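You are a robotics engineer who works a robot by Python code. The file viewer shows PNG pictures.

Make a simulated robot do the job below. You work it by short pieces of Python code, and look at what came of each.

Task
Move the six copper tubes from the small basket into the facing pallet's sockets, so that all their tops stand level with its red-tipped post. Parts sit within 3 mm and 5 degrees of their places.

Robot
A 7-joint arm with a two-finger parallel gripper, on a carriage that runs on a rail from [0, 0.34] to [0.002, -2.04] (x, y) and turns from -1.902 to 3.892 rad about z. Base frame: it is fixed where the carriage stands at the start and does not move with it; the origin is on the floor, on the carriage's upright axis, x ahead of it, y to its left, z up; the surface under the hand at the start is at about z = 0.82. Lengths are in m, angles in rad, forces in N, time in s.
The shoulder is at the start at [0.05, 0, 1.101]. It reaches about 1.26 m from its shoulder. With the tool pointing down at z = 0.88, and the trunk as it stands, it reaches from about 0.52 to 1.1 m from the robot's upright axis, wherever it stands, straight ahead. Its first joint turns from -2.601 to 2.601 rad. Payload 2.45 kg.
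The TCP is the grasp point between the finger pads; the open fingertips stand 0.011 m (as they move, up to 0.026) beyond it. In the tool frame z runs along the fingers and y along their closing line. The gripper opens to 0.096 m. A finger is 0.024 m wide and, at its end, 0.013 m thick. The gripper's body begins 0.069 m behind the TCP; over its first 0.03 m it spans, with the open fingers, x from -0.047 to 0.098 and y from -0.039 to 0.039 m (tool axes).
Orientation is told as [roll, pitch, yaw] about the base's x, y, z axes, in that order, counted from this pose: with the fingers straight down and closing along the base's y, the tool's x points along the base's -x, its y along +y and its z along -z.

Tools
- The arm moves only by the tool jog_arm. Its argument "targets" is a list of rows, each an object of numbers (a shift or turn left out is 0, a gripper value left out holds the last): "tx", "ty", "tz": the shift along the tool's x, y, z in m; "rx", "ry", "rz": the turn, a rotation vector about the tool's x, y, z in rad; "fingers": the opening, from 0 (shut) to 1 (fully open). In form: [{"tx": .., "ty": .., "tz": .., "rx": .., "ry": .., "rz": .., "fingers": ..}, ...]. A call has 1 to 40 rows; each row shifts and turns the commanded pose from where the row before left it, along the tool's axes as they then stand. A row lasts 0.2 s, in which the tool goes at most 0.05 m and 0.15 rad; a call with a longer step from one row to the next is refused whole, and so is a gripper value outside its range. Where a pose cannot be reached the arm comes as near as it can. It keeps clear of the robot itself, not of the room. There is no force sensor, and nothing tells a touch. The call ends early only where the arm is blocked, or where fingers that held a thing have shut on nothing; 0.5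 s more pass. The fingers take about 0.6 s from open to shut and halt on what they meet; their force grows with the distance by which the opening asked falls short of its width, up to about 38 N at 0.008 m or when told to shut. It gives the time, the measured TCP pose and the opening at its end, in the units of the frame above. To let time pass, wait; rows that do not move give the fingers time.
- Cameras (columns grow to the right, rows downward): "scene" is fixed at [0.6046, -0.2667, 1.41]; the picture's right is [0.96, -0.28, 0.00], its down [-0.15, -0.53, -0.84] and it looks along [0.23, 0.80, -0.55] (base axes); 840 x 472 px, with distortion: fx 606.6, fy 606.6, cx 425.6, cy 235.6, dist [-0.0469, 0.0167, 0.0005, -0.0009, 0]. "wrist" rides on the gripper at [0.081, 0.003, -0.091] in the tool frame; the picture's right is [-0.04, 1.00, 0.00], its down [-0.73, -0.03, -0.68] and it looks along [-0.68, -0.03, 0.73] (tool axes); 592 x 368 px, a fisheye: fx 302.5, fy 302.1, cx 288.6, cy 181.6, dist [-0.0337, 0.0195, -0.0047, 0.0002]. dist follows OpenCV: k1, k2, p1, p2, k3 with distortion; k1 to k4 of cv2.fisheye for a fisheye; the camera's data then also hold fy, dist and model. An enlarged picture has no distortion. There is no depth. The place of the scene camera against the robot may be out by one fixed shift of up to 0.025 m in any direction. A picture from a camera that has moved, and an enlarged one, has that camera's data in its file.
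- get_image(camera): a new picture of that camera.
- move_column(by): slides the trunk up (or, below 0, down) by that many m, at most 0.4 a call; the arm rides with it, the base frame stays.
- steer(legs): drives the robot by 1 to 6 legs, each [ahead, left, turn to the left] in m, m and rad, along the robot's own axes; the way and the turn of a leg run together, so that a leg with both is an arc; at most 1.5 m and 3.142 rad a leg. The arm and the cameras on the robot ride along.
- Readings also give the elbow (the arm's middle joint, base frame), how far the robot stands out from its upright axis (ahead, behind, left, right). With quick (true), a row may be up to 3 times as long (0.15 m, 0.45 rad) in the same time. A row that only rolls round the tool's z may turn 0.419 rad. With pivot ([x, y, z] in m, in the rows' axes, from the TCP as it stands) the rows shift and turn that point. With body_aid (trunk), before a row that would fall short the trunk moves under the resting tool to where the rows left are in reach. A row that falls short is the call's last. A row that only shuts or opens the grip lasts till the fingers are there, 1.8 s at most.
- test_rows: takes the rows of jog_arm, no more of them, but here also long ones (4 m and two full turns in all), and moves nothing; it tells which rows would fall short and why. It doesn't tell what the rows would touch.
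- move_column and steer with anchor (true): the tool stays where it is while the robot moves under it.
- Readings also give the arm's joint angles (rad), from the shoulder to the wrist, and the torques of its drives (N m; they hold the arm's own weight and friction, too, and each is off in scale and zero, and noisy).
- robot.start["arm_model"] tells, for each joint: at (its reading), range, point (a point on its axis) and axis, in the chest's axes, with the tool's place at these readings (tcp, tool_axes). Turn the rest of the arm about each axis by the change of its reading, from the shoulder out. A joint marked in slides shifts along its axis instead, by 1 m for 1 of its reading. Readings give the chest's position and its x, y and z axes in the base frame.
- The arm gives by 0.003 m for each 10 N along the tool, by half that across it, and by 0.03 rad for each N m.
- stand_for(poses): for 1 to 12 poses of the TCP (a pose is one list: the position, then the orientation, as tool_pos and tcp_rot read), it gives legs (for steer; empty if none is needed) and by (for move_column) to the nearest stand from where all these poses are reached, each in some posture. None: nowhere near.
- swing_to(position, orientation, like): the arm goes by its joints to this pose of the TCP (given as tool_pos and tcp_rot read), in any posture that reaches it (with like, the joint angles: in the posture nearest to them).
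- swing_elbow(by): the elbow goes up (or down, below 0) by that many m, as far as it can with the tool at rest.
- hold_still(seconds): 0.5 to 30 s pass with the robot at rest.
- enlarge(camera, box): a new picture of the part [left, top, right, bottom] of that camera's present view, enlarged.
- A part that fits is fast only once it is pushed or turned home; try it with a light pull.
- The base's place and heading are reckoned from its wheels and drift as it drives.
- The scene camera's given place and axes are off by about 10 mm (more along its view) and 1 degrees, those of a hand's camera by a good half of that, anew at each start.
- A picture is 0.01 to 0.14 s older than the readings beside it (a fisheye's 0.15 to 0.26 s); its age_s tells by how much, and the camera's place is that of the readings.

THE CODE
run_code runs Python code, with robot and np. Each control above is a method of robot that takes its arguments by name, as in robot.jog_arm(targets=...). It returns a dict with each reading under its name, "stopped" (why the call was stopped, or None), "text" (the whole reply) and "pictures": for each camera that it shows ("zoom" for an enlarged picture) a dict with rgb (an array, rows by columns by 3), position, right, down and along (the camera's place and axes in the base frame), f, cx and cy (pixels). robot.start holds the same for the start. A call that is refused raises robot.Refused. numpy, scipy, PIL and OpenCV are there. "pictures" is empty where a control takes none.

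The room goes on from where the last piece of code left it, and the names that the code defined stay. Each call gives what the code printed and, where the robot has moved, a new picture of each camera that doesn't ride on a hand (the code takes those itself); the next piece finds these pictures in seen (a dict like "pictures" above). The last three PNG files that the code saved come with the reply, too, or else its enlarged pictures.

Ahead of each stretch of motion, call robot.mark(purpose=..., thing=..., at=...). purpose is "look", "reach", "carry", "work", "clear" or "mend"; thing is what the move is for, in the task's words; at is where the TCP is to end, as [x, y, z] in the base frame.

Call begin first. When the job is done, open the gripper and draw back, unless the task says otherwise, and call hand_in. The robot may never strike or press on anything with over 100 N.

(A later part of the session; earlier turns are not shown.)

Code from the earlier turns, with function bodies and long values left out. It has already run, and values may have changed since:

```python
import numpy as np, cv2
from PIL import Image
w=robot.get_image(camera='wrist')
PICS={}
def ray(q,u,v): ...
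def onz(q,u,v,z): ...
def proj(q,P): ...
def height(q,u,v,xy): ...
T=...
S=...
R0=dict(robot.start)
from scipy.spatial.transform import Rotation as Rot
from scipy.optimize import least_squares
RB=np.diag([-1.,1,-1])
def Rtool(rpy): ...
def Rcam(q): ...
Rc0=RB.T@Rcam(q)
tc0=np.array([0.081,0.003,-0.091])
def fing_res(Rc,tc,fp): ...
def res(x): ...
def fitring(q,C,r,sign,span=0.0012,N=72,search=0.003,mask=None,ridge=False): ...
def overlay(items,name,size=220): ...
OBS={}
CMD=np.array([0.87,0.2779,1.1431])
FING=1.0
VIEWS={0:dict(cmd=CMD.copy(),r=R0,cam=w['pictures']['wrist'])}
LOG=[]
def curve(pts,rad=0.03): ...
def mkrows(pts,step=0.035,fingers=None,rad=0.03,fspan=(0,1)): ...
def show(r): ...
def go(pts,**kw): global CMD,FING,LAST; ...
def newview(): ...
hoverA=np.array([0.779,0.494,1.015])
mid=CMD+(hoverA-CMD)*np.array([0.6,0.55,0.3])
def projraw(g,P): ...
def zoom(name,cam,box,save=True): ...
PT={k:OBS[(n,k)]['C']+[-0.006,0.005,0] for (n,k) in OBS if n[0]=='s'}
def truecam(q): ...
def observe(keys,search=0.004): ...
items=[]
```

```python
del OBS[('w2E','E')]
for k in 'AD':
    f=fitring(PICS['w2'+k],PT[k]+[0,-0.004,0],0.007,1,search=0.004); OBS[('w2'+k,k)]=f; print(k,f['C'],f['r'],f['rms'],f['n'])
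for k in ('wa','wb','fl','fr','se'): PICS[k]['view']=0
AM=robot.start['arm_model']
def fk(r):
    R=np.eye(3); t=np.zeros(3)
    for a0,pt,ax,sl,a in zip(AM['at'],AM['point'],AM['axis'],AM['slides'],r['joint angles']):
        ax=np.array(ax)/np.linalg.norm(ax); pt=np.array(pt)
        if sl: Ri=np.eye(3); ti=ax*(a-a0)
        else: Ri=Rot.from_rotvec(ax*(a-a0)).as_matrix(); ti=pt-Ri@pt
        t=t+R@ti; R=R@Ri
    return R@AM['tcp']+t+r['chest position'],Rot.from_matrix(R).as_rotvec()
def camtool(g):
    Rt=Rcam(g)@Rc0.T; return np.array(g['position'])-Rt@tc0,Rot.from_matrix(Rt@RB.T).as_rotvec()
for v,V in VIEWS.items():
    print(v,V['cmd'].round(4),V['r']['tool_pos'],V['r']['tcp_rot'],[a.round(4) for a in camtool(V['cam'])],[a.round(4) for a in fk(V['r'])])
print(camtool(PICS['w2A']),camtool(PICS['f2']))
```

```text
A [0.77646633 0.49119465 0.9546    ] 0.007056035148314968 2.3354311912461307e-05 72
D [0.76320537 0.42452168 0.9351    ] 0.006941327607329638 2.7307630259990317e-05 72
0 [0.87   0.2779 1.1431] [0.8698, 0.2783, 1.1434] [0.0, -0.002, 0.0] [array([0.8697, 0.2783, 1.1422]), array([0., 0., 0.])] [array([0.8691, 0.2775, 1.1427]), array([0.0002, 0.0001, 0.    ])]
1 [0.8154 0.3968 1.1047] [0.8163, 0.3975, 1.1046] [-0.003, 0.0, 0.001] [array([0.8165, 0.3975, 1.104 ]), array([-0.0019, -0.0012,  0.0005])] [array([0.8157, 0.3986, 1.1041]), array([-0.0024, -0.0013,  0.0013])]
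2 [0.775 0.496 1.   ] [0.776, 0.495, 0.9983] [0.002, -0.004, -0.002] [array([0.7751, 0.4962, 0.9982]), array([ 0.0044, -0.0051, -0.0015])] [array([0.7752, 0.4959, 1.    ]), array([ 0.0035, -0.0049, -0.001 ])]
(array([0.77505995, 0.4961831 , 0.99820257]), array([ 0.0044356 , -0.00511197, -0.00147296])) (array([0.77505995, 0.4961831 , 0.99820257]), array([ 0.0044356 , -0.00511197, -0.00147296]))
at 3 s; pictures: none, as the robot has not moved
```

```python
rv=lambda v:Rot.from_rotvec(v).as_matrix()
Rs0=Rcam(PICS['sa']); ts0=np.array(PICS['sa']['position'])
FOBS=[('fl',-1,'tn',(362,78)),('fl',-1,'tf',(424,236)),('fl',-1,'bn',(190,378)),('fl',-1,'bf',(295,520)),
    ('fr',1,'tn',(157,82)),('fr',1,'tf',(113,240)),('fr',1,'bn',(316,369)),('fr',1,'bf',(236,516)),
    ('f2',-1,'tn',(147,295)),('f2',-1,'tf',(169,421)),('f2',-1,'bn',(84,500)),('f2',1,'tn',(416,285)),('f2',1,'tf',(406,415)),('f2',1,'bn',(466,488)),
    ('se',1,'tn',(243,246)),('se',1,'tf',(340,236)),('se',1,'bn',(253,60)),('se',1,'bf',(356,53)),('s2',1,'tn',(341,298)),('s2',1,'bn',(337,166))]
SKIP=set()
def prior(V):
    a,ar=camtool(V['cam']); b,br=fk(V['r']); c=np.array(V['r']['tool_pos']); cr=np.array(V['r']['tcp_rot'])
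    return (0.4*a+0.2*(b+[0.0005,-0.0004,0])+0.4*c),(ar+br+cr)/3
def BA(verbose=True):
    global CAL
    keys=sorted({k for (n,k) in OBS if (n,k) not in SKIP}); vs=sorted(VIEWS); fv=sorted({PICS[n]['view'] for n,*_ in FOBS})
    pri={v:prior(VIEWS[v]) for v in vs}
    obs=[]
    for (n,k),f in OBS.items():
        if (n,k) in SKIP: continue
        q=PICS[n]; qq=f.get('q',q); dep=(f['C']-qq['position'])@qq['along']
        obs.append((n,k,q['cam'],q.get('view',0),np.array([(f['uv'][0]-q['cx'])/q['f'],(f['uv'][1]-q['cy'])/q['f']]),f['r']/dep))
    def unpack(x):
        c=dict(Rc=rv(x[:3])@Rc0,tc=tc0+x[3:6],Rs=rv(x[6:9])@Rs0,ts=ts0+x[9:12],rad=x[12:16],pad=x[16:18]); i=18
        c['tool']={}; c['dv']={}
        for v in vs: c['tool'][v]=(pri[v][0]+x[i:i+3],rv(pri[v][1]+x[i+3:i+6])@RB); c['dv'][v]=x[i:i+6]; i+=6
        c['P']={}
        for k in keys: c['P'][k]=x[i:i+3]; i+=3
        c['F']={}
        for v in fv: c['F'][v]=x[i:i+3]; i+=3
        return c
    def cam(c,kind,v):
        if kind=='scene': return c['Rs'],c['ts']
        p,R=c['tool'][v]; return R@c['Rc'],p+R@c['tc']
    def res(x,lab=None):
        c=unpack(x); r=[x[:3]/0.007,x[3:6]/0.004,x[6:9]/0.015,x[9:12]/0.015]
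        for v in vs: r+=[c['dv'][v][:3]/0.0005,c['dv'][v][3:]/0.0012]
        for n,k,kind,v,m,ang in obs:
            R,t=cam(c,kind,v); d=R.T@(c['P'][k]-t)
            sg=0.00015 if kind=='scene' else 0.0005*(1+m@m)
            e=np.r_[(d[:2]/d[2]-m)/sg,(c['rad'][(k[0]=='S')*2+(kind=='scene')]/d[2]/ang-1)/0.01]; r.append(e)
            if lab is not None and np.abs(e).max()>1.5: lab.append((n,k,e.round(1)))
        r.append([(c['rad'][0]-c['rad'][1])/0.0002,(c['rad'][2]-c['rad'][3])/0.0002])
        for n,s,k,uv in FOBS:
            q=PICS[n]; v=q['view']; yt,yb,zt=c['F'][v]; p,Rt=c['tool'][v]
            P=p+Rt@np.array([c['pad'][0]*(1 if k[1]=='n' else -1),s*(yt if k[0]=='t' else yb),zt-(0 if k[0]=='t' else c['pad'][1])])
            R,t=cam(c,q['cam'],v); d=R.T@(P-t); e=(np.array([q['cx'],q['cy']])+q['f']*d[:2]/d[2]-uv)/2.0; r.append(e)
            if lab is not None and np.abs(e).max()>1.5: lab.append((n,k,s,e.round(1)))
        for v in fv:
            yt,yb,zt=c['F'][v]; r.append([((yt+yb)-VIEWS[v]['r']['width'])/0.0015,(yt-yb)/0.002])
        r.append([(c['F'][0][2]-0.011)/0.0007])
        return np.concatenate(r)
    x0=np.r_[np.zeros(12),.007,.007,.013,.013,.011,.04,np.zeros(6*len(vs)),np.concatenate([PT[k] for k in keys]),np.concatenate([[VIEWS[v]['r']['width']/2]*2+[0.02] for v in fv])]
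    s=least_squares(res,x0,x_scale=0.001,method='lm'); s=least_squares(res,s.x,x_scale=0.001,loss='soft_l1',f_scale=1.5,max_nfev=30)
    CAL=unpack(s.x); lab=[]; res(s.x,lab); sd=unpack(np.sqrt(np.diag(np.linalg.inv(s.jac.T@s.jac))))
    for k in keys: PT[k]=CAL['P'][k].copy()
    if verbose:
        print('cost',s.cost,'n',len(s.fun),'wrist',s.x[:6].round(4),'sd',(sd['tc']-tc0).round(4),'scene',s.x[6:12].round(4),'rad',CAL['rad'].round(5),'pad',CAL['pad'].round(4))
        for l in lab: print(l)
        for v in vs[-4:]: print('view',v,(CAL['dv'][v]*1000).round(1),'tool',CAL['tool'][v][0].round(4),Rot.from_matrix(CAL['tool'][v][1]@RB.T).as_rotvec().round(4),'cmd',VIEWS[v]['cmd'].round(4))
        for k in keys: print(k,PT[k].round(4),(sd['P'][k]*1000).round(1))
        print({v:CAL['F'][v].round(4) for v in fv})
BA()
```

```text
cost 36.379120743595486 n 185 wrist [ 0.0045 -0.0051  0.0001  0.0007  0.002   0.0026] sd [0.0006 0.0004 0.0009] scene [ 0.0066 -0.0179  0.0021 -0.0141  0.     -0.0075] rad [0.00679 0.00676 0.01301 0.01297] pad [0.0122 0.0428]
('wb', 'C', array([ 0.1, -0.1,  1.6]))
('w2S2', 'S2', array([-0. , -0.9, -2. ]))
('fl', 'tf', -1, array([-0.4, -2. ]))
('fl', 'bf', -1, array([-0.2,  3.4]))
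('fr', 'tf', 1, array([ 0.3, -2.1]))
('fr', 'bf', 1, array([-0.2,  2.3]))
view 0 [-0.6  0.4 -0.3  1.2  0.2  0.5] tool [0.8692 0.2785 1.1425] [ 0.0012 -0.0004  0.0005] cmd [0.87   0.2779 1.1431]
view 1 [ 0.8 -2.2  0.6 -0.6 -1.  -0.8] tool [0.8172 0.3955 1.1049] [-0.0031 -0.0018  0.0001] cmd [0.8154 0.3968 1.1047]
view 2 [-0.1  0.4 -0.2 -0.8  0.8  0.5] tool [0.7755 0.4959 0.9984] [ 0.0025 -0.0038 -0.0009] cmd [0.775 0.496 1.   ]
A [0.7742 0.4925 0.9569] [0.6 0.6 1. ]
B [0.8339 0.5099 0.9275] [0.7 0.7 1. ]
C [0.8935 0.5272 0.9181] [0.8 0.8 1.1]
D [0.7624 0.4267 0.9362] [0.7 0.5 1. ]
E [0.8221 0.4442 0.9068] [0.7 0.6 1. ]
F [0.8813 0.4612 0.9475] [0.7 0.6 1. ]
S1 [0.6355 0.2768 0.9059] [1.2 6.  5.6]
S2 [0.6899 0.2781 0.8753] [1.1 0.7 1.3]
S3 [0.7436 0.2776 0.9261] [0.9 0.7 1.1]
S4 [0.7979 0.2778 0.8865] [1.  0.7 1.1]
S5 [0.8516 0.2777 0.917 ] [0.9 0.7 1. ]
S6 [0.9058 0.278  0.8974] [1.  0.8 1.1]
{0: array([0.0485, 0.0501, 0.0109]), 2: array([0.0199, 0.0215, 0.0252])}
at 3 s; pictures: none, as the robot has not moved
```

```python
LAST=robot.hold_still(seconds=0.5); show(LAST)
def truecam(q):
    if q['cam']=='scene': R,t=CAL['Rs'],CAL['ts']
    else:
        v=q['view']
        if v in CAL['tool']: p,Rt=CAL['tool'][v]
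        else: p,r=prior(VIEWS[v]); Rt=rv(r)@RB
        R,t=Rt@CAL['Rc'],p+Rt@CAL['tc']
    return dict(q,position=t,right=R[:,0],down=R[:,1],along=R[:,2])
newview(); observe([k for k in PT if k!='E'],search=0.003)
for k in 'ABDF':
    print(k,[((OBS[(n+k,k)]['uv']-[PICS[n+k]['cx'],PICS[n+k]['cy']])/PICS[n+k]['f']).round(4) for n in ('w2','w3')])
zoom('f3','wrist',[200,40,380,220]);
zoom('s3','scene',[345,130,465,225]);
```

```text
t 3.9 cmd [0.775 0.496 1.   ] pos [0.776, 0.4949, 0.9984] d [ 1.  -1.1 -1.6] rot [0.002, -0.004, 0.0] w 0.0394 tq [0.93, 25.99, 6.1, 1.32, 0.4, -0.13, -0.16] stopped None
w3A [0.7742 0.4922 0.9569] d [-0.  -0.2] 0.00685 2e-05 72
w3B [0.834  0.5097 0.9275] d [ 0.  -0.2] 0.00685 2e-05 72
w3C [0.8937 0.527  0.9181] d [ 0.2 -0.2] 0.00686 2e-05 72
w3D [0.7624 0.4263 0.9362] d [ 0.  -0.4] 0.00683 2e-05 72
w3F [0.8815 0.4609 0.9475] d [ 0.2 -0.3] 0.00686 2e-05 72
w3S2 [0.6902 0.277  0.8753] d [ 0.2 -1.2] 0.01332 0.00011 65
w3S3 [0.7436 0.2767 0.9261] d [ 0.  -0.9] 0.01298 7e-05 72
w3S4 [0.798  0.277  0.8865] d [ 0.2 -0.9] 0.01303 5e-05 72
w3S5 [0.8519 0.2769 0.917 ] d [ 0.3 -0.9] 0.01304 7e-05 72
w3S6 [0.9064 0.277  0.8974] d [ 0.6 -1. ] 0.01304 6e-05 67
A [array([-0.0311, -0.199 ]), array([-0.03  , -0.2008])]
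B [array([ 0.0721, -0.0329]), array([ 0.0725, -0.0344])]
D [array([-0.4456, -0.3192]), array([-0.4458, -0.3208])]
F [array([-0.1366,  0.184 ]), array([-0.1362,  0.1831])]
at 4 s; pictures: scene, ov.png, f3.png, s3.png
```

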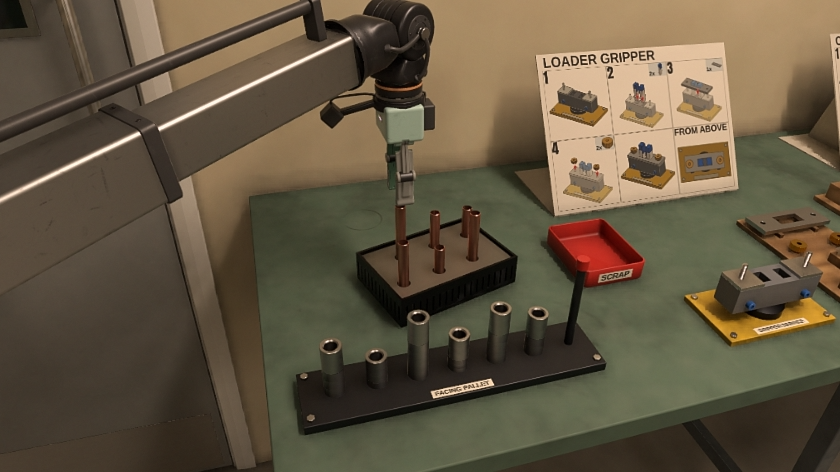

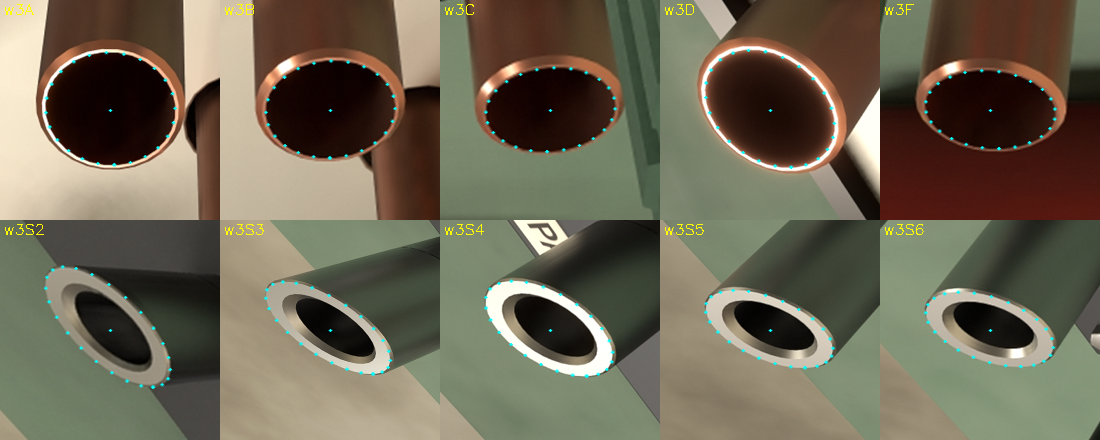

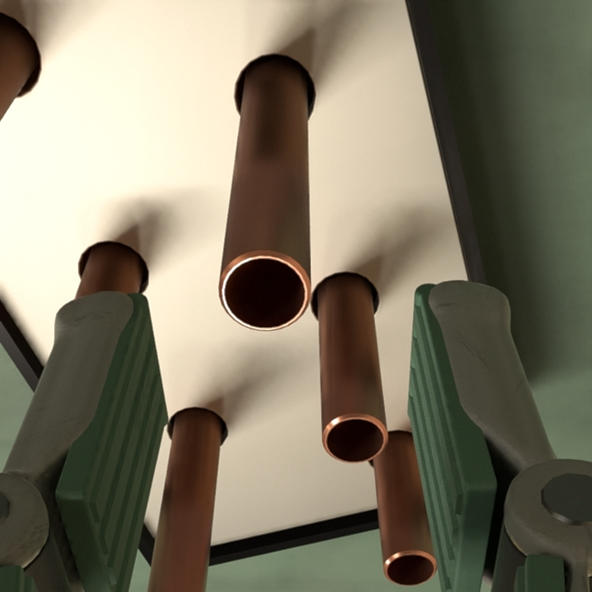

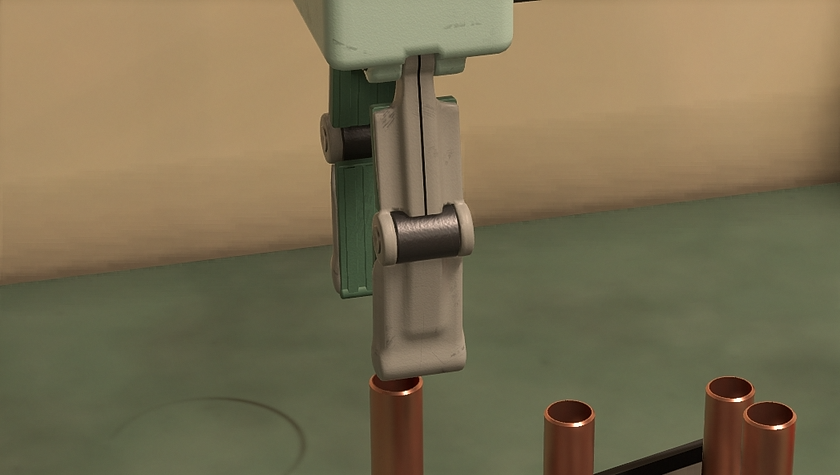

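```python
ORD=dict(A=5,F=4,D=3,B=2,C=1,E=0,S2=0,S4=1,S6=2,S1=3,S5=4,S3=5)
LOOSE={1:0.003,2:0.001}
def BA(verbose=True):
    global CAL
    keys=sorted({k for (n,k) in OBS if (n,k) not in SKIP}); fv=sorted({PICS[n]['view'] for n,*_ in FOBS})
    vs=sorted({PICS[n].get('view',0) for (n,k) in OBS if (n,k) not in SKIP}|set(fv))
    pri={v:prior(VIEWS[v]) for v in vs}
    obs=[]
    for (n,k),f in OBS.items():
        if (n,k) in SKIP: continue
        q=PICS[n]; qq=f.get('q',q); dep=(f['C']-qq['position'])@qq['along']
        obs.append((n,k,q['cam'],q.get('view',0),np.array([(f['uv'][0]-q['cx'])/q['f'],(f['uv'][1]-q['cy'])/q['f']]),f['r']/dep))
    def unpack(x):
        c=dict(Rc=rv(x[:3])@Rc0,tc=tc0+x[3:6],Rs=rv(x[6:9])@Rs0,ts=ts0+x[9:12],rad=x[12:16],pad=x[16:18],st=x[18:25]); i=25
        c['tool']={}; c['dv']={}
        for v in vs: c['tool'][v]=(pri[v][0]+x[i:i+3],rv(pri[v][1]+x[i+3:i+6])@RB); c['dv'][v]=x[i:i+6]; i+=6
        c['P']={}
        for k in keys: c['P'][k]=x[i:i+3]; i+=3
        c['F']={}
        for v in fv: c['F'][v]=x[i:i+3]; i+=3
        return c
    def cam(c,kind,v):
        if kind=='scene': return c['Rs'],c['ts']
        p,R=c['tool'][v]; return R@c['Rc'],p+R@c['tc']
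    def res(x,lab=None):
        c=unpack(x); r=[x[:3]/0.007,x[3:6]/0.004,x[6:9]/0.015,x[9:12]/0.015]
        for v in vs: r+=[c['dv'][v][:3]/LOOSE.get(v,0.0005),c['dv'][v][3:]/(0.003 if v in LOOSE else 0.0012)]
        for n,k,kind,v,m,ang in obs:
            R,t=cam(c,kind,v); d=R.T@(c['P'][k]-t)
            sg=0.00015 if kind=='scene' else 0.0005*(1+m@m)**1.5
            e=np.r_[(d[:2]/d[2]-m)/sg,(c['rad'][(k[0]=='S')*2+(kind=='scene')]/d[2]/ang-1)/0.012]; r.append(e)
            if lab is not None and np.abs(e).max()>2: lab.append((n,k,e.round(1)))
        r.append([(c['rad'][0]-c['rad'][1])/0.0002,(c['rad'][2]-c['rad'][3])/0.0002])
        zt0,zs0,dz,sx,sy,dx,dy=c['st']
        for k in keys:
            if k not in ORD: continue
            P=c['P'][k]
            if k[0]=='S': i=int(k[1])-1; r.append((P-[sx+i*dx,sy+i*dy,zs0+ORD[k]*dz])/0.0002)
            else: r.append([(P[2]-zt0-ORD[k]*dz)/0.0002])
        for n,s,k,uv in FOBS:
            q=PICS[n]; v=q['view']; yt,yb,zt=c['F'][v]; p,Rt=c['tool'][v]
            P=p+Rt@np.array([c['pad'][0]*(1 if k[1]=='n' else -1),s*(yt if k[0]=='t' else yb),zt-(0 if k[0]=='t' else c['pad'][1])])
            R,t=cam(c,q['cam'],v); d=R.T@(P-t); e=(np.array([q['cx'],q['cy']])+q['f']*d[:2]/d[2]-uv)/(2.0 if q['cam']=='scene' else 4.0); r.append(e)
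            if lab is not None and np.abs(e).max()>2: lab.append((n,k,s,e.round(1)))
        for v in fv:
            yt,yb,zt=c['F'][v]; r.append([((yt+yb)-VIEWS[v]['r']['width']-0.001)/0.0015,(yt-yb)/0.002])
        r.append([(c['F'][0][2]-0.011)/0.0007])
        return np.concatenate(r)
    x0=np.r_[np.zeros(12),.007,.007,.013,.013,.011,.04,.907,.877,.01,.636,.278,.054,0,np.zeros(6*len(vs)),np.concatenate([PT[k] for k in keys]),np.concatenate([[VIEWS[v]['r']['width']/2]*2+[0.02] for v in fv])]
    s=least_squares(res,x0,x_scale=0.001,method='lm'); s=least_squares(res,s.x,x_scale=0.001,loss='soft_l1',f_scale=1.5,max_nfev=15)
    CAL=unpack(s.x); lab=[]; res(s.x,lab); sd=unpack(np.sqrt(np.diag(np.linalg.inv(s.jac.T@s.jac))))
    for k in keys: PT[k]=CAL['P'][k].copy()
    if verbose:
        print('cost',s.cost,'n',len(s.fun),'wrist',s.x[:6].round(4),'sd',(sd['tc']-tc0).round(4),'scene',s.x[6:12].round(4),'rad',CAL['rad'].round(5),'pad',CAL['pad'].round(4),CAL['st'].round(4))
        for l in lab: print(l)
        for v in vs[-4:]: print('view',v,(CAL['dv'][v]*1000).round(1),'tool',CAL['tool'][v][0].round(4),Rot.from_matrix(CAL['tool'][v][1]@RB.T).as_rotvec().round(4),'cmd',VIEWS[v]['cmd'].round(4))
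        for k in keys: print(k,PT[k].round(4),(sd['P'][k]*1000).round(1))
        print({v:CAL['F'][v].round(4) for v in fv})
for (n,k),f in OBS.items():
    if n.startswith('w3'): f['q']=truecam(PICS[n])
_fr=fitring
def fitring(q,*a,**k):
    f=_fr(q,*a,**k); f['q']=q; return f
BA()
q=truecam(PICS['z2'])
for k,(t,b) in S.items():
    if k!='post':
        P=PT['S%d'%k]; print(k,height(q,*b,P[:2]).round(4),P.round(4))
q=truecam(PICS['sa'])
for k,(t,b) in T.items(): print(k,height(q,*b,PT[k][:2]).round(4),PT[k].round(4))
```

```text
cost 19.028773510977835 n 245 wrist [ 0.0077  0.0037  0.0027 -0.      0.0025  0.0016] sd [0.0005 0.0004 0.0009] scene [ 0.0015 -0.0099 -0.0011 -0.0135  0.0017 -0.0016] rad [0.00682 0.00677 0.01303 0.01298] pad [0.0122 0.0433] [ 9.069e-01  8.775e-01  1.000e-02  6.340e-01  2.771e-01  5.410e-02
 -1.000e-04]
view 0 [ 0.   0.1 -0.   0.4 -0.4  0.1] tool [0.8697 0.2782 1.1427] [ 0.0004 -0.001   0.0001] cmd [0.87   0.2779 1.1431]
view 1 [ 1.5 -2.6  1.1 -0.8 -1.  -0.7] tool [0.8178 0.3951 1.1053] [-0.0033 -0.0019  0.0002] cmd [0.8154 0.3968 1.1047]
view 2 [-0.2  0.1  0.  -2.6  1.4  0.7] tool [0.7753 0.4957 0.9986] [ 0.0007 -0.0033 -0.0007] cmd [0.775 0.496 1.   ]
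view 3 [ 0.  -0.1  0.  -0.3  0.6 -0.1] tool [0.7756 0.4954 0.9987] [ 0.0031 -0.0041 -0.0005] cmd [0.775 0.496 1.   ]
A [0.7738 0.492  0.9571] [0.5 0.5 0.9]
B [0.8335 0.5092 0.927 ] [0.6 0.5 1. ]
C [0.8931 0.5264 0.917 ] [0.7 0.6 1. ]
D [0.7616 0.4261 0.9369] [0.5 0.4 0.9]
E [0.8212 0.4432 0.9068] [0.5 0.5 1. ]
F [0.8808 0.4604 0.9469] [0.5 0.5 0.9]
S1 [0.6339 0.2771 0.9076] [0.8 0.8 1. ]
S2 [0.6881 0.277  0.8775] [0.7 0.7 1.1]
S3 [0.7422 0.2768 0.9277] [0.7 0.6 1. ]
S4 [0.7962 0.2767 0.8876] [0.6 0.6 1. ]
S5 [0.8503 0.2766 0.9176] [0.6 0.6 1. ]
S6 [0.9044 0.2766 0.8976] [0.7 0.7 1. ]
{0: array([0.0486, 0.0501, 0.0109]), 2: array([0.02  , 0.0215, 0.0253])}
1 [0.6338 0.2771 0.8311] [0.6339 0.2771 0.9076]
2 [0.6882 0.277  0.8317] [0.6881 0.277  0.8775]
3 [0.7425 0.2767 0.8322] [0.7422 0.2768 0.9277]
4 [0.7964 0.2766 0.8323] [0.7962 0.2767 0.8876]
5 [0.8509 0.2763 0.8321] [0.8503 0.2766 0.9176]
6 [0.9047 0.2764 0.8323] [0.9044 0.2766 0.8976]
A [0.7739 0.492  0.8644] [0.7738 0.492  0.9571]
B [0.8339 0.5091 0.8642] [0.8335 0.5092 0.927 ]
C [0.8935 0.5263 0.8644] [0.8931 0.5264 0.917 ]
D [0.7617 0.4261 0.8634] [0.7616 0.4261 0.9369]
E [0.8214 0.4432 0.8644] [0.8212 0.4432 0.9068]
F [0.8811 0.4603 0.864 ] [0.8808 0.4604 0.9469]
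at 4 s; pictures: none, as the robot has not moved
```

```python
PT0={k:v.copy() for k,v in PT.items()}
def go(pts,settle=0,**kw):
    global CMD,FING,LAST
    rows,P=mkrows(pts,**kw); r=robot.jog_arm(targets=rows+[dict(tx=0.0)]*settle); CMD=P[-1].copy()
    if kw.get('fingers') is not None: FING=kw['fingers']
    LAST=r; LOG.append((CMD.copy(),r)); show(r); return r
def grip(f):
    global FING,LAST
    LAST=robot.jog_arm(targets=[dict(fingers=f)]); FING=f; show(LAST); return LAST
def toolpose(v=None):
    v=max(VIEWS) if v is None else v
    if v in CAL['tool']: return CAL['tool'][v]
    p,r=prior(VIEWS[v]); return p,rv(r)@RB
def inhand(name,z=-0.007):
    """tube's top rim in the tool frame (given in base-like axes, from the TCP)"""
    q=zoom(name,'wrist',[215,105,355,245])
    R=RB@CAL['Rc']; qq=dict(q,position=RB@CAL['tc'],right=R[:,0],down=R[:,1],along=R[:,2])
    f=fitring(qq,[0,0,-z],0.00685,1,search=0.005)
    C=qq['position']+(f['C']-qq['position'])*0.00686/f['r']
    print('rim at assumed z',(f['C']*1000).round(2),'r',round(f['r'],5),'rms',round(f['rms'],5),f['n'],'by size',(C*1000).round(2)); return qq,f
gA=PT0['A']+[-0.0004,0.0004,-0.006]
robot.mark(purpose='reach',thing='longest copper tube',at=gA.tolist())
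go([gA+[0,0,0.028],gA],step=0.022,settle=1)
newview(); p,R=toolpose(); print(p,PT0['A']-p)
qq,f=inhand('h',z=p[2]-PT0['A'][2])
zoom('s','scene',[345,160,465,265]);
```

```text
t 5.3 cmd [0.7734 0.4924 0.9511] pos [0.7738, 0.492, 0.9515] d [ 0.4 -0.4  0.4] rot [0.002, -0.004, 0.0] w 0.0394 tq [1.14, 25.43, 3.57, -0.56, 0.38, -0.03, -0.19] stopped None
[0.773732   0.49210662 0.95074781] [ 6.45881767e-05 -6.61594025e-05  6.31815848e-03]
rim at assumed z [-0.12 -0.6   6.32] r 0.00681 rms 2e-05 72 by size [ 0.51 -0.64  5.67]
at 5 s; pictures: scene, w.png, h.png, s.png
```

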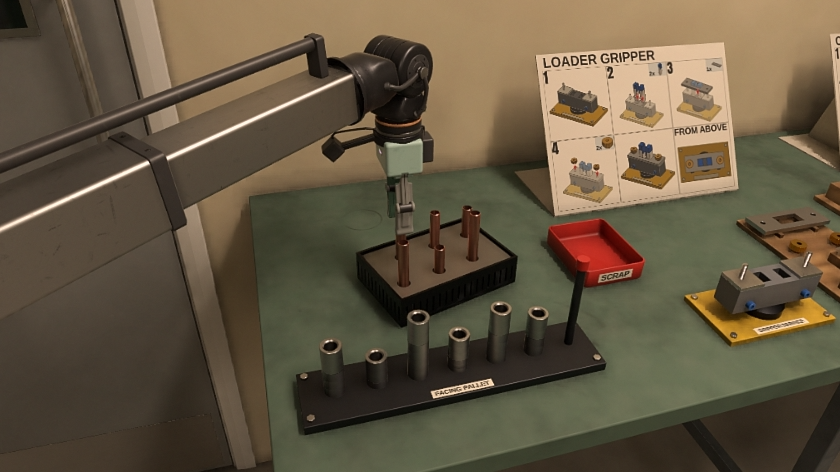

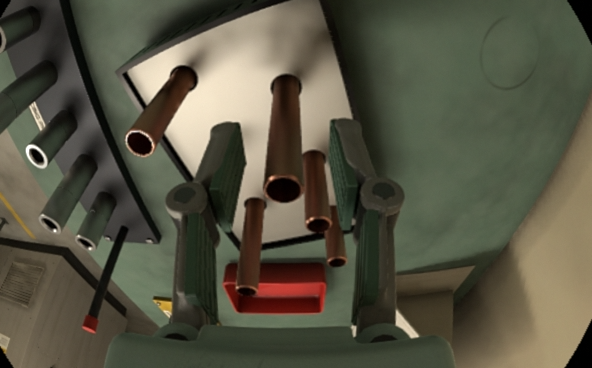

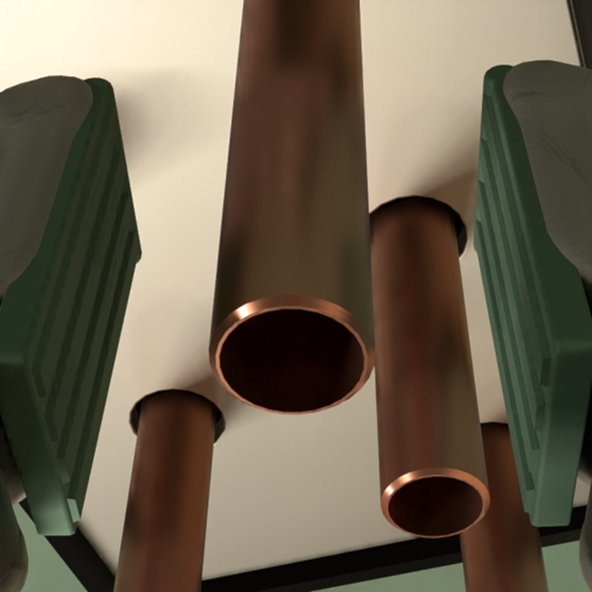

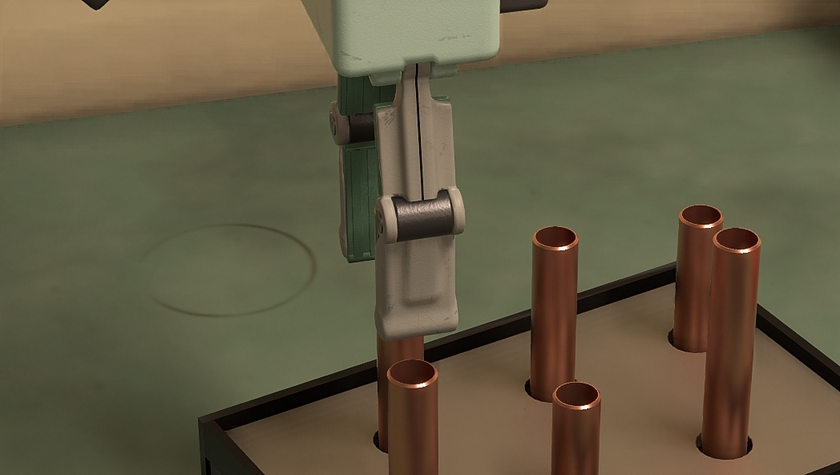

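```python
robot.mark(purpose='reach',thing='longest copper tube',at=gA.tolist())
grip(0.09)
newview(); qq,f=inhand('h',z=-0.0063)
```

```text
t 6.9 cmd [0.7734 0.4924 0.9511] pos [0.7738, 0.492, 0.9515] d [ 0.4 -0.4  0.4] rot [0.002, -0.004, 0.0] w 0.0161 tq [0.91, 25.67, 3.91, -0.22, 0.38, -0.14, -0.17] stopped None
rim at assumed z [-0.07  0.31  6.3 ] r 0.00681 rms 3e-05 72 by size [0.54 0.27 5.68]
at 7 s; pictures: scene, w.png, h.png
```

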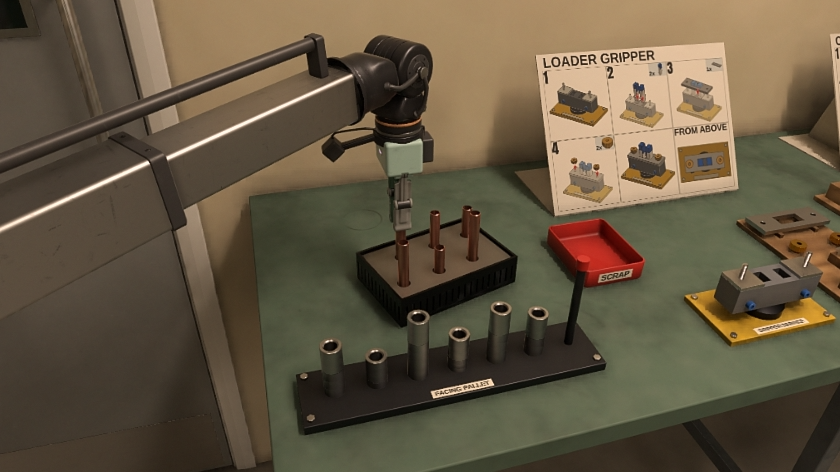

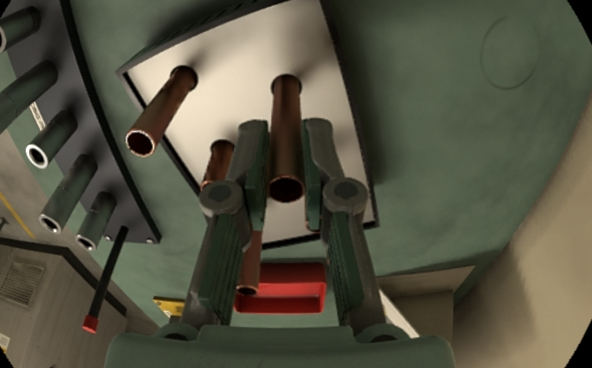

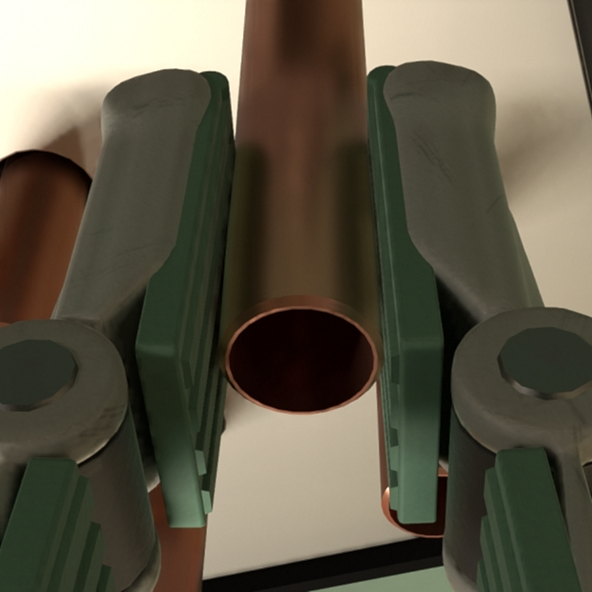

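```python
s=PT0['S2']
robot.mark(purpose='carry',thing='longest copper tube',at=[s[0],s[1],0.968])
go([[CMD[0],CMD[1],1.105],[s[0],s[1],1.10],[s[0],s[1],1.022]],step=0.04,rad=[0.06,0.055],settle=2)
newview()
def scenezoom(name,P,h=45):
    g=truecam(dict(robot.start['pictures']['scene'],cam='scene')); c=projraw(g,P)[0]
    return truecam(zoom(name,'scene',[c[0]-h,c[1]-h,c[0]+h,c[1]+h]))
qs=scenezoom('s',s+[0,0,0.02],40)
qw=truecam(zoom('h','wrist',[245,25,335,115]))
```

```text
t 9.8 cmd [0.6881 0.277  1.022 ] pos [0.688, 0.2768, 1.0218] d [-0.1 -0.2 -0.2] rot [0.002, -0.004, 0.0] w 0.0077 tq [0.56, 20.36, 8.52, 3.18, 0.35, -0.03, -0.14] stopped None
at 10 s; pictures: scene, w.png, s.png, h.png
```

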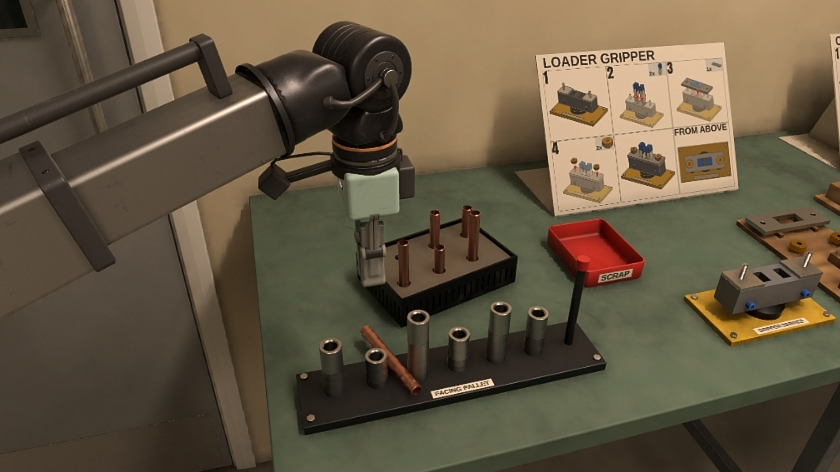

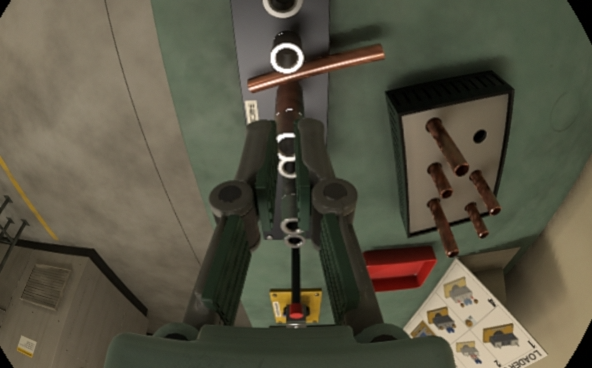

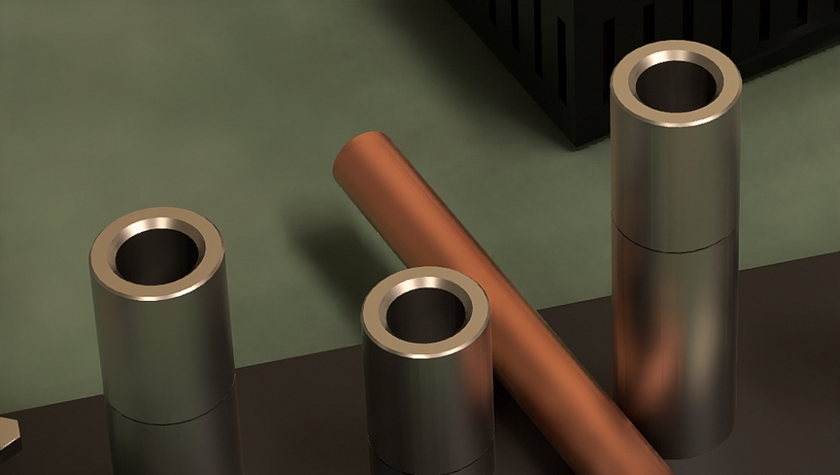

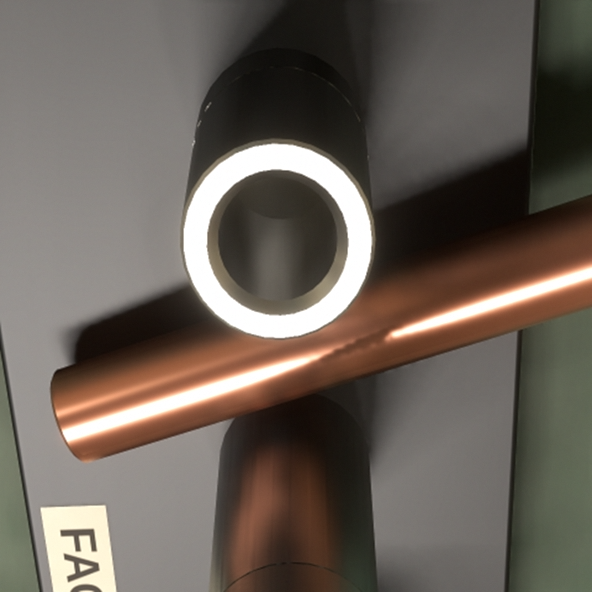

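```python
print(LAST['text'])
newview()
observe(['S2','B','C','D','E','F'],search=0.003)
qs=scenezoom('ls',[0.714,0.31,0.84],48)
qw=truecam(zoom('lw','wrist',[240,10,395,125]))
```

```text
time: 9.8
tool_pos: [0.688, 0.2768, 1.0218]
tcp_rot: [0.002, -0.004, 0.0]
width: 0.0077
joint angles: [-0.41, 1.766, 0.108, 0.14, 0.0, -1.765, 0.41]
joint torques: [0.56, 20.36, 8.52, 3.18, 0.35, -0.03, -0.14]
elbow: [0.5967, 0.2385, 1.2194]
joints allow a turn about the tool's z of: [2.443, -3.316]
trunk travel left (down, up): [-0.606, 0.104]
robot x, y, heading: [0.0008, -0.001, 0.002]
stands out: [0.736, 0.267, 0.551, 2.25]
chest position: [-0.0005, 0.0004, 1.1009]
chest axes: [[1.0, 0.0, 0.0], [0.0, 1.0, 0.0], [0.0, 0.0, 1.0]]
w7S2 [0.6873 0.2765 0.8775] d [-0.7 -0.6] 0.0129 2e-05 72
w7B [0.83   0.5056 0.927 ] d [-3.5 -3.7] 0.00668 5e-05 72
w7C [0.889  0.5227 0.917 ] d [-4.1 -3.7] 0.00666 5e-05 72
w7D [0.7591 0.4236 0.9369] d [-2.5 -2.5] 0.00671 3e-05 72
w7E [0.8184 0.4409 0.9068] d [-2.8 -2.3] 0.00669 2e-05 72
w7F [0.8763 0.4573 0.9469] d [-4.5 -3.1] 0.00666 5e-05 72
at 10 s; pictures: ov.png, ls.png, lw.png
```

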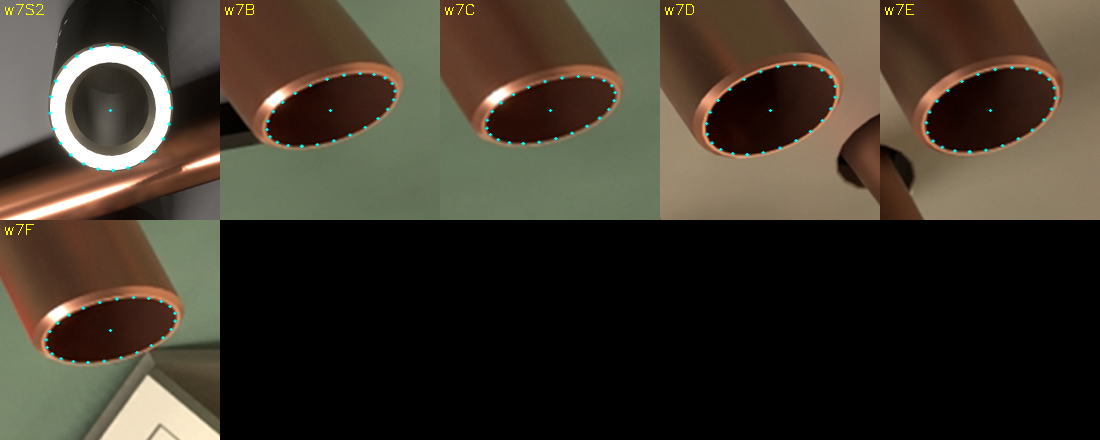

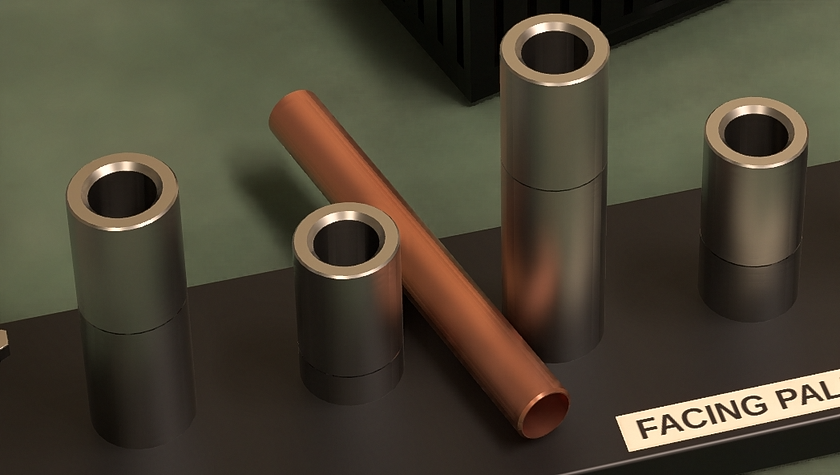

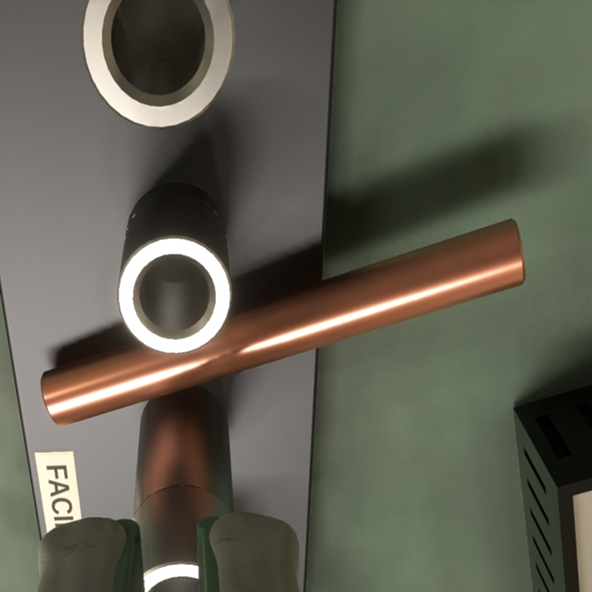

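```python
q=truecam(zoom('sa7','scene',[375,195,515,295],False))
for k in 'BCDEF':
    f=fitring(q,PT[k],0.0068,1); print(k,((f['C']-PT[k])*1000).round(1))
BA()
def sil(q,A,B,r,ts):
    ax=(B-A)/np.linalg.norm(B-A); v=q['position']-A; v=v-ax*(v@ax); d=np.linalg.norm(v); v/=d; n=np.cross(ax,v)
    c=r/d; sn=np.sqrt(1-c*c); C=A+np.outer(ts,B-A)
    return [proj(q,C+r*(c*v+sg*sn*n)) for sg in (1,-1)]
def drawcyl(q,A,B,r,name):
    im=np.ascontiguousarray(q['rgb']).copy(); ax=(B-A)/np.linalg.norm(B-A); u=np.cross(ax,[.3,.5,.8]); u/=np.linalg.norm(u); v=np.cross(ax,u); th=np.linspace(0,6.283,25)
    pts=list(sil(q,A,B,r,np.linspace(0,1,25)))+[proj(q,E+(r-0.0004)*(np.outer(np.cos(th),u)+np.outer(np.sin(th),v))) for E in (A,B)]
    for e in np.vstack(pts): cv2.circle(im,tuple(np.round(e*16).astype(int).tolist()),14,(0,255,255),-1,cv2.LINE_AA,4)
    if name: Image.fromarray(im).save(name)
    return im
def tri(obs):
    M=np.zeros((3,3)); b=np.zeros(3)
    for q,uv in obs:
        d=ray(q,*uv); N=np.eye(3)-np.outer(d,d); M+=N; b+=N@q['position']
    return np.linalg.solve(M,b)
qs=truecam(PICS['ls']); qw=truecam(PICS['lw'])
Eb=tri([(qs,(544,414.5)),(qw,(51,397))]); Et=tri([(qs,(293,112)),(qw,(517,251.5))])
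print(Et,Eb,np.linalg.norm(Et-Eb))
drawcyl(qs,Et,Eb,0.0079,'a.png'); drawcyl(qw,Et,Eb,0.0079,'b.png');
zoom('h','wrist',[215,105,355,245]);
```

```text
B [0.  0.1 0. ]
C [-0. -0.  0.]
D [-0.  -0.1  0. ]
E [ 0. -0.  0.]
F [ 0. -0.  0.]
cost 24.67009570566411 n 269 wrist [0.0063 0.0029 0.002  0.0002 0.0023 0.0015] sd [0.0004 0.0003 0.0009] scene [ 0.0024 -0.0105 -0.0003 -0.0134  0.0006 -0.0024] rad [0.00682 0.00678 0.01304 0.01299] pad [0.0122 0.0433] [ 0.9064  0.8769  0.01    0.634   0.2768  0.0541 -0.    ]
view 1 [ 1.5 -2.7  0.7 -1.1 -0.9 -0.5] tool [0.8178 0.395  1.105 ] [-0.0036 -0.0017  0.0004] cmd [0.8154 0.3968 1.1047]
view 2 [-0.3  0.2 -0.3 -2.9  1.9  1.2] tool [0.7753 0.4958 0.9983] [ 0.0004 -0.0028 -0.0003] cmd [0.775 0.496 1.   ]
view 3 [-0.1 -0.  -0.3 -0.5  1.   0.3] tool [0.7755 0.4955 0.9984] [ 0.0029 -0.0037 -0.0001] cmd [0.775 0.496 1.   ]
view 7 [ 0.   0.1  1.6  1.  -0.4 -0.5] tool [0.6874 0.2775 1.0232] [ 0.003  -0.003  -0.0007] cmd [0.6881 0.277  1.022 ]
A [0.7737 0.4922 0.9567] [0.5 0.4 0.9]
B [0.8335 0.5095 0.9266] [0.6 0.5 1. ]
C [0.8932 0.5268 0.9166] [0.6 0.6 1. ]
D [0.7616 0.4261 0.9364] [0.5 0.4 0.9]
E [0.8213 0.4434 0.9064] [0.5 0.5 1. ]
F [0.8809 0.4606 0.9465] [0.5 0.5 0.9]
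S1 [0.634  0.2768 0.907 ] [0.6 0.6 1. ]
S2 [0.6882 0.2768 0.8768] [0.6 0.5 1. ]
S3 [0.7423 0.2767 0.9271] [0.5 0.5 1. ]
S4 [0.7964 0.2767 0.8869] [0.5 0.5 1. ]
S5 [0.8505 0.2766 0.917 ] [0.5 0.5 1. ]
S6 [0.9047 0.2767 0.897 ] [0.6 0.6 1. ]
{0: array([0.0487, 0.0502, 0.011 ]), 2: array([0.02  , 0.0215, 0.0253])}
[0.69146436 0.3656217  0.84218768] [0.7286188  0.23901595 0.84037629] 0.13195737517410286
at 10 s; pictures: a.png, b.png, h.png
```

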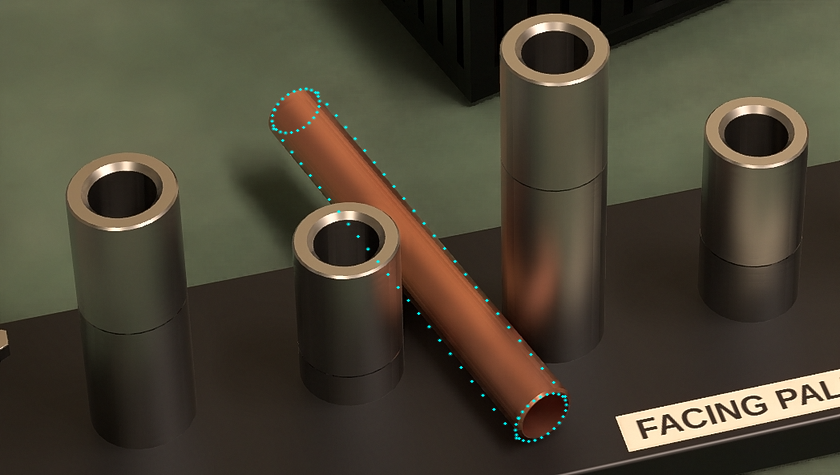

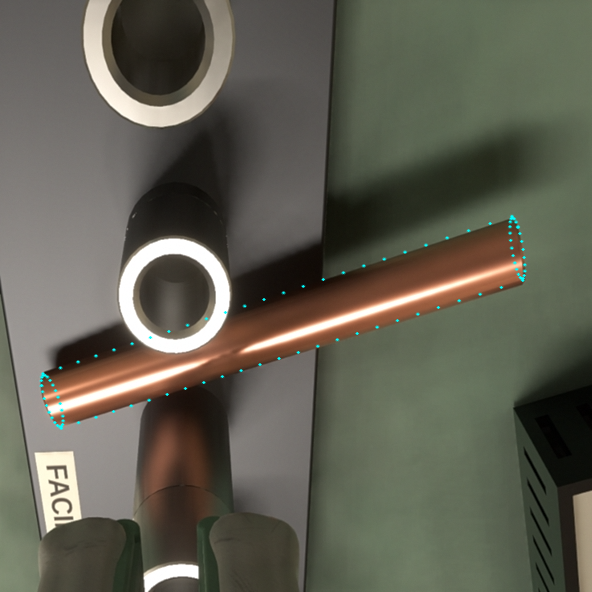

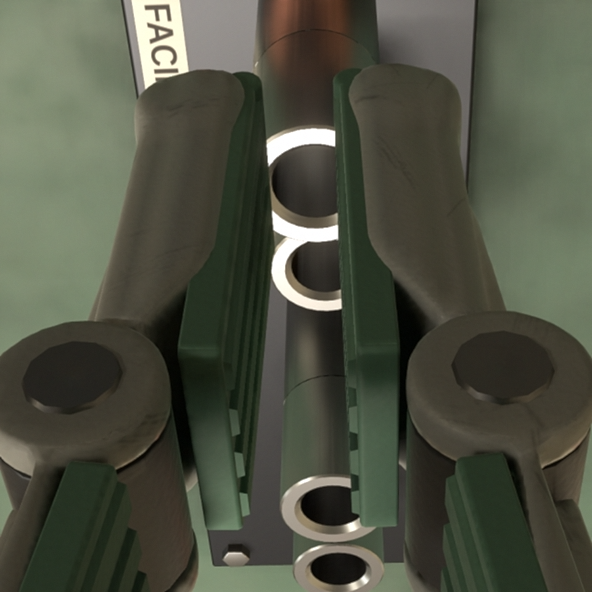

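```python
from scipy.spatial.transform import Slerp
CR=RB.copy()
def posepath(pts,R1=None,step=0.03,astep=0.135,rad=0.03,rspan=(0,1),fingers=None,fspan=(0,1)):
    c=curve([CMD]+list(pts),rad); s=np.r_[0,np.cumsum(np.linalg.norm(np.diff(c,axis=0),axis=1))]
    w_=Rot.from_matrix((CR if R1 is None else R1)@CR.T).as_rotvec()
    uu=np.linspace(0,1,801); a=np.clip((uu-rspan[0])/(rspan[1]-rspan[0]),0,1); a=a*a*(3-2*a)
    cost=np.r_[0,np.cumsum(((np.diff(uu)*s[-1]/step)**4+(np.diff(a)*np.linalg.norm(w_)/astep)**4)**.25)]
    n=int(np.ceil(cost[-1])); wt=np.ones(n) if n<2 else np.r_[0.5,np.ones(n-1),0.5]
    u=np.interp(np.r_[0,np.cumsum(wt)]/wt.sum()*cost[-1],cost,uu)
    P=np.stack([np.interp(u*s[-1],s,c[:,i]) for i in range(3)],1); Rs=[rv(w_*x)@CR for x in np.interp(u,uu,a)]
    rows=[]
    for i in range(len(P)-1):
        t=Rs[i].T@(P[i+1]-P[i]); r=Rot.from_matrix(Rs[i].T@Rs[i+1]).as_rotvec()
        row=dict(zip(('tx','ty','tz','rx','ry','rz'),map(float,np.r_[t,r])))
        row['fingers']=float(FING if fingers is None else FING+(fingers-FING)*np.clip((u[i+1]-fspan[0])/(fspan[1]-fspan[0]),0,1))
        rows.append(row)
    return rows,P,Rs
def go(pts,settle=0,**kw):
    global CMD,CR,FING,LAST
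    rows,P,Rs=posepath(pts,**kw); r=robot.jog_arm(targets=rows+[dict(tx=0.0)]*settle); CMD=P[-1].copy(); CR=Rs[-1]
    if kw.get('fingers') is not None: FING=kw['fingers']
    LAST=r; LOG.append((CMD.copy(),r)); show(r); print('cmd rot',Rot.from_matrix(CR@RB.T).as_euler('xyz').round(3)); return r
Et=np.array([0.6920,0.3660,0.840]); Eb=np.array([0.7286,0.2392,0.840]); dd=(Eb-Et)/np.linalg.norm(Eb-Et); up=np.array([0,0,1.])
th=np.radians(32); zt=dd*np.sin(th)-up*np.cos(th); xt=dd*np.cos(th)+up*np.sin(th); Rg=np.stack([xt,np.cross(zt,xt),zt],1)
X=Et+0.019*dd; G=X-0.015*zt
print('G',G,'finger corners',G+0.026*zt+0.012*xt,G+0.026*zt-0.012*xt)
print('pallet edge',onz(qw,324,250,0.832),onz(qw,313,450,0.832))
q=truecam(PICS['z1']); lat=np.cross(up,dd)
for uv in ((297,368),(154,213)): c=onz(q,*uv,0.87); print('basket',c,(c-X)@lat,(c-X)@dd)
Rf=rv([0,-(np.pi/2-th),0])@RB; print(Rf@Rg.T@dd)
pre=G-0.05*zt
rows,P,Rs=posepath([G-0.13*zt,pre],R1=Rg,rad=0.06,rspan=(0,0.8),fingers=0.36,fspan=(0,0.6)); print(len(rows),robot.test_rows(targets=rows+[dict(tz=0.05)])['text'])
_c,_r=CMD,CR; CMD,CR=G,Rg
Hf=PT['S2']+[0,0,0.015]-Rf@Rg.T@(Eb-G); print('hover',Hf)
def clear(P,Rs,a,b,obst):
    out={}
    for p,R in zip(P,Rs):
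        pts=p+np.array([R@(a+(b-a)*t) for t in np.linspace(0,1,20)])
        for k,(c,r) in obst.items():
            h=np.maximum(np.hypot(*(pts[:,:2]-c[:2]).T)-r,0); v=np.maximum(pts[:,2]-c[2],0); out[k]=min(out.get(k,9),np.hypot(h,v).min()-0.008)
    return {k:round(v*1000,1) for k,v in out.items()}
OB={k:(PT[k],0.0136 if k[0]=='S' else 0.008) for k in PT if k!='A'}
lift=[G+0.02*up-0.002*lat,G+0.06*up-0.003*lat,G+0.22*up-0.02*lat,Hf+[0,0,0.06],Hf]
rows2,P2,Rs2=posepath(lift,R1=Rf,rad=[0.01,0.02,0.05,0.04],rspan=(0.3,0.92))
print(len(rows2),clear(P2,Rs2,Rg.T@(Et-G),Rg.T@(Eb-G),OB)); print(np.array([p+R@Rg.T@(Eb-G) for p,R in zip(P2,Rs2)]).round(3))
CMD,CR=_c,_r
def longrows(poses):
    out=[]; p0,R0_=CMD,CR
    for p,R in poses:
        out.append(dict(zip(('tx','ty','tz','rx','ry','rz'),map(float,np.r_[R0_.T@(p-p0),Rot.from_matrix(R0_.T@R).as_rotvec()])))); p0,R0_=p,R
    return out
print(robot.test_rows(targets=longrows([(pre,Rg)]+list(zip(P2,Rs2))+[(Hf-[0,0,0.052],Rf)]))['text'])
```

```text
G [0.69506474 0.35538225 0.85272072] finger corners [0.70170785 0.33236734 0.8370305 ] [0.69606347 0.35192218 0.82431244]
pallet edge [0.69300822 0.31682104 0.832     ] [0.75165094 0.31678619 0.832     ]
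basket [0.74585487 0.37856282 0.87      ] 0.055226464014410385 -0.01613492488630778
basket [0.70700788 0.5148921  0.87      ] 0.05571028740114852 -0.15789008752152106
[ 1.16003855e-16  2.45927326e-17 -1.00000000e+00]
18 every row is in reach
hover [0.67544395 0.27684897 1.01274602]
23 {'B': np.float64(185.5), 'C': np.float64(241.5), 'D': np.float64(75.9), 'E': np.float64(134.7), 'F': np.float64(195.3), 'S1': np.float64(32.6), 'S2': np.float64(5.4), 'S3': np.float64(2.1), 'S4': np.float64(54.0), 'S5': np.float64(106.0), 'S6': np.float64(158.4)}
[[0.729 0.239 0.84 ]
 [0.727 0.239 0.855]
 [0.726 0.238 0.884]
 [0.724 0.238 0.913]
 [0.721 0.237 0.942]
 [0.712 0.235 0.958]
 [0.702 0.235 0.963]
 [0.693 0.236 0.965]
 [0.686 0.239 0.966]
 [0.679 0.243 0.965]
 [0.673 0.248 0.965]
 [0.668 0.253 0.964]
 [0.664 0.259 0.963]
 [0.662 0.265 0.962]
 [0.66  0.27  0.962]
 [0.66  0.275 0.961]
 [0.662 0.278 0.96 ]
 [0.664 0.28  0.958]
 [0.668 0.281 0.956]
 [0.673 0.281 0.952]
 [0.679 0.28  0.947]
 [0.686 0.278 0.934]
 [0.688 0.277 0.906]
 [0.688 0.277 0.892]]
every row is in reach
at 10 s; pictures: scene
```

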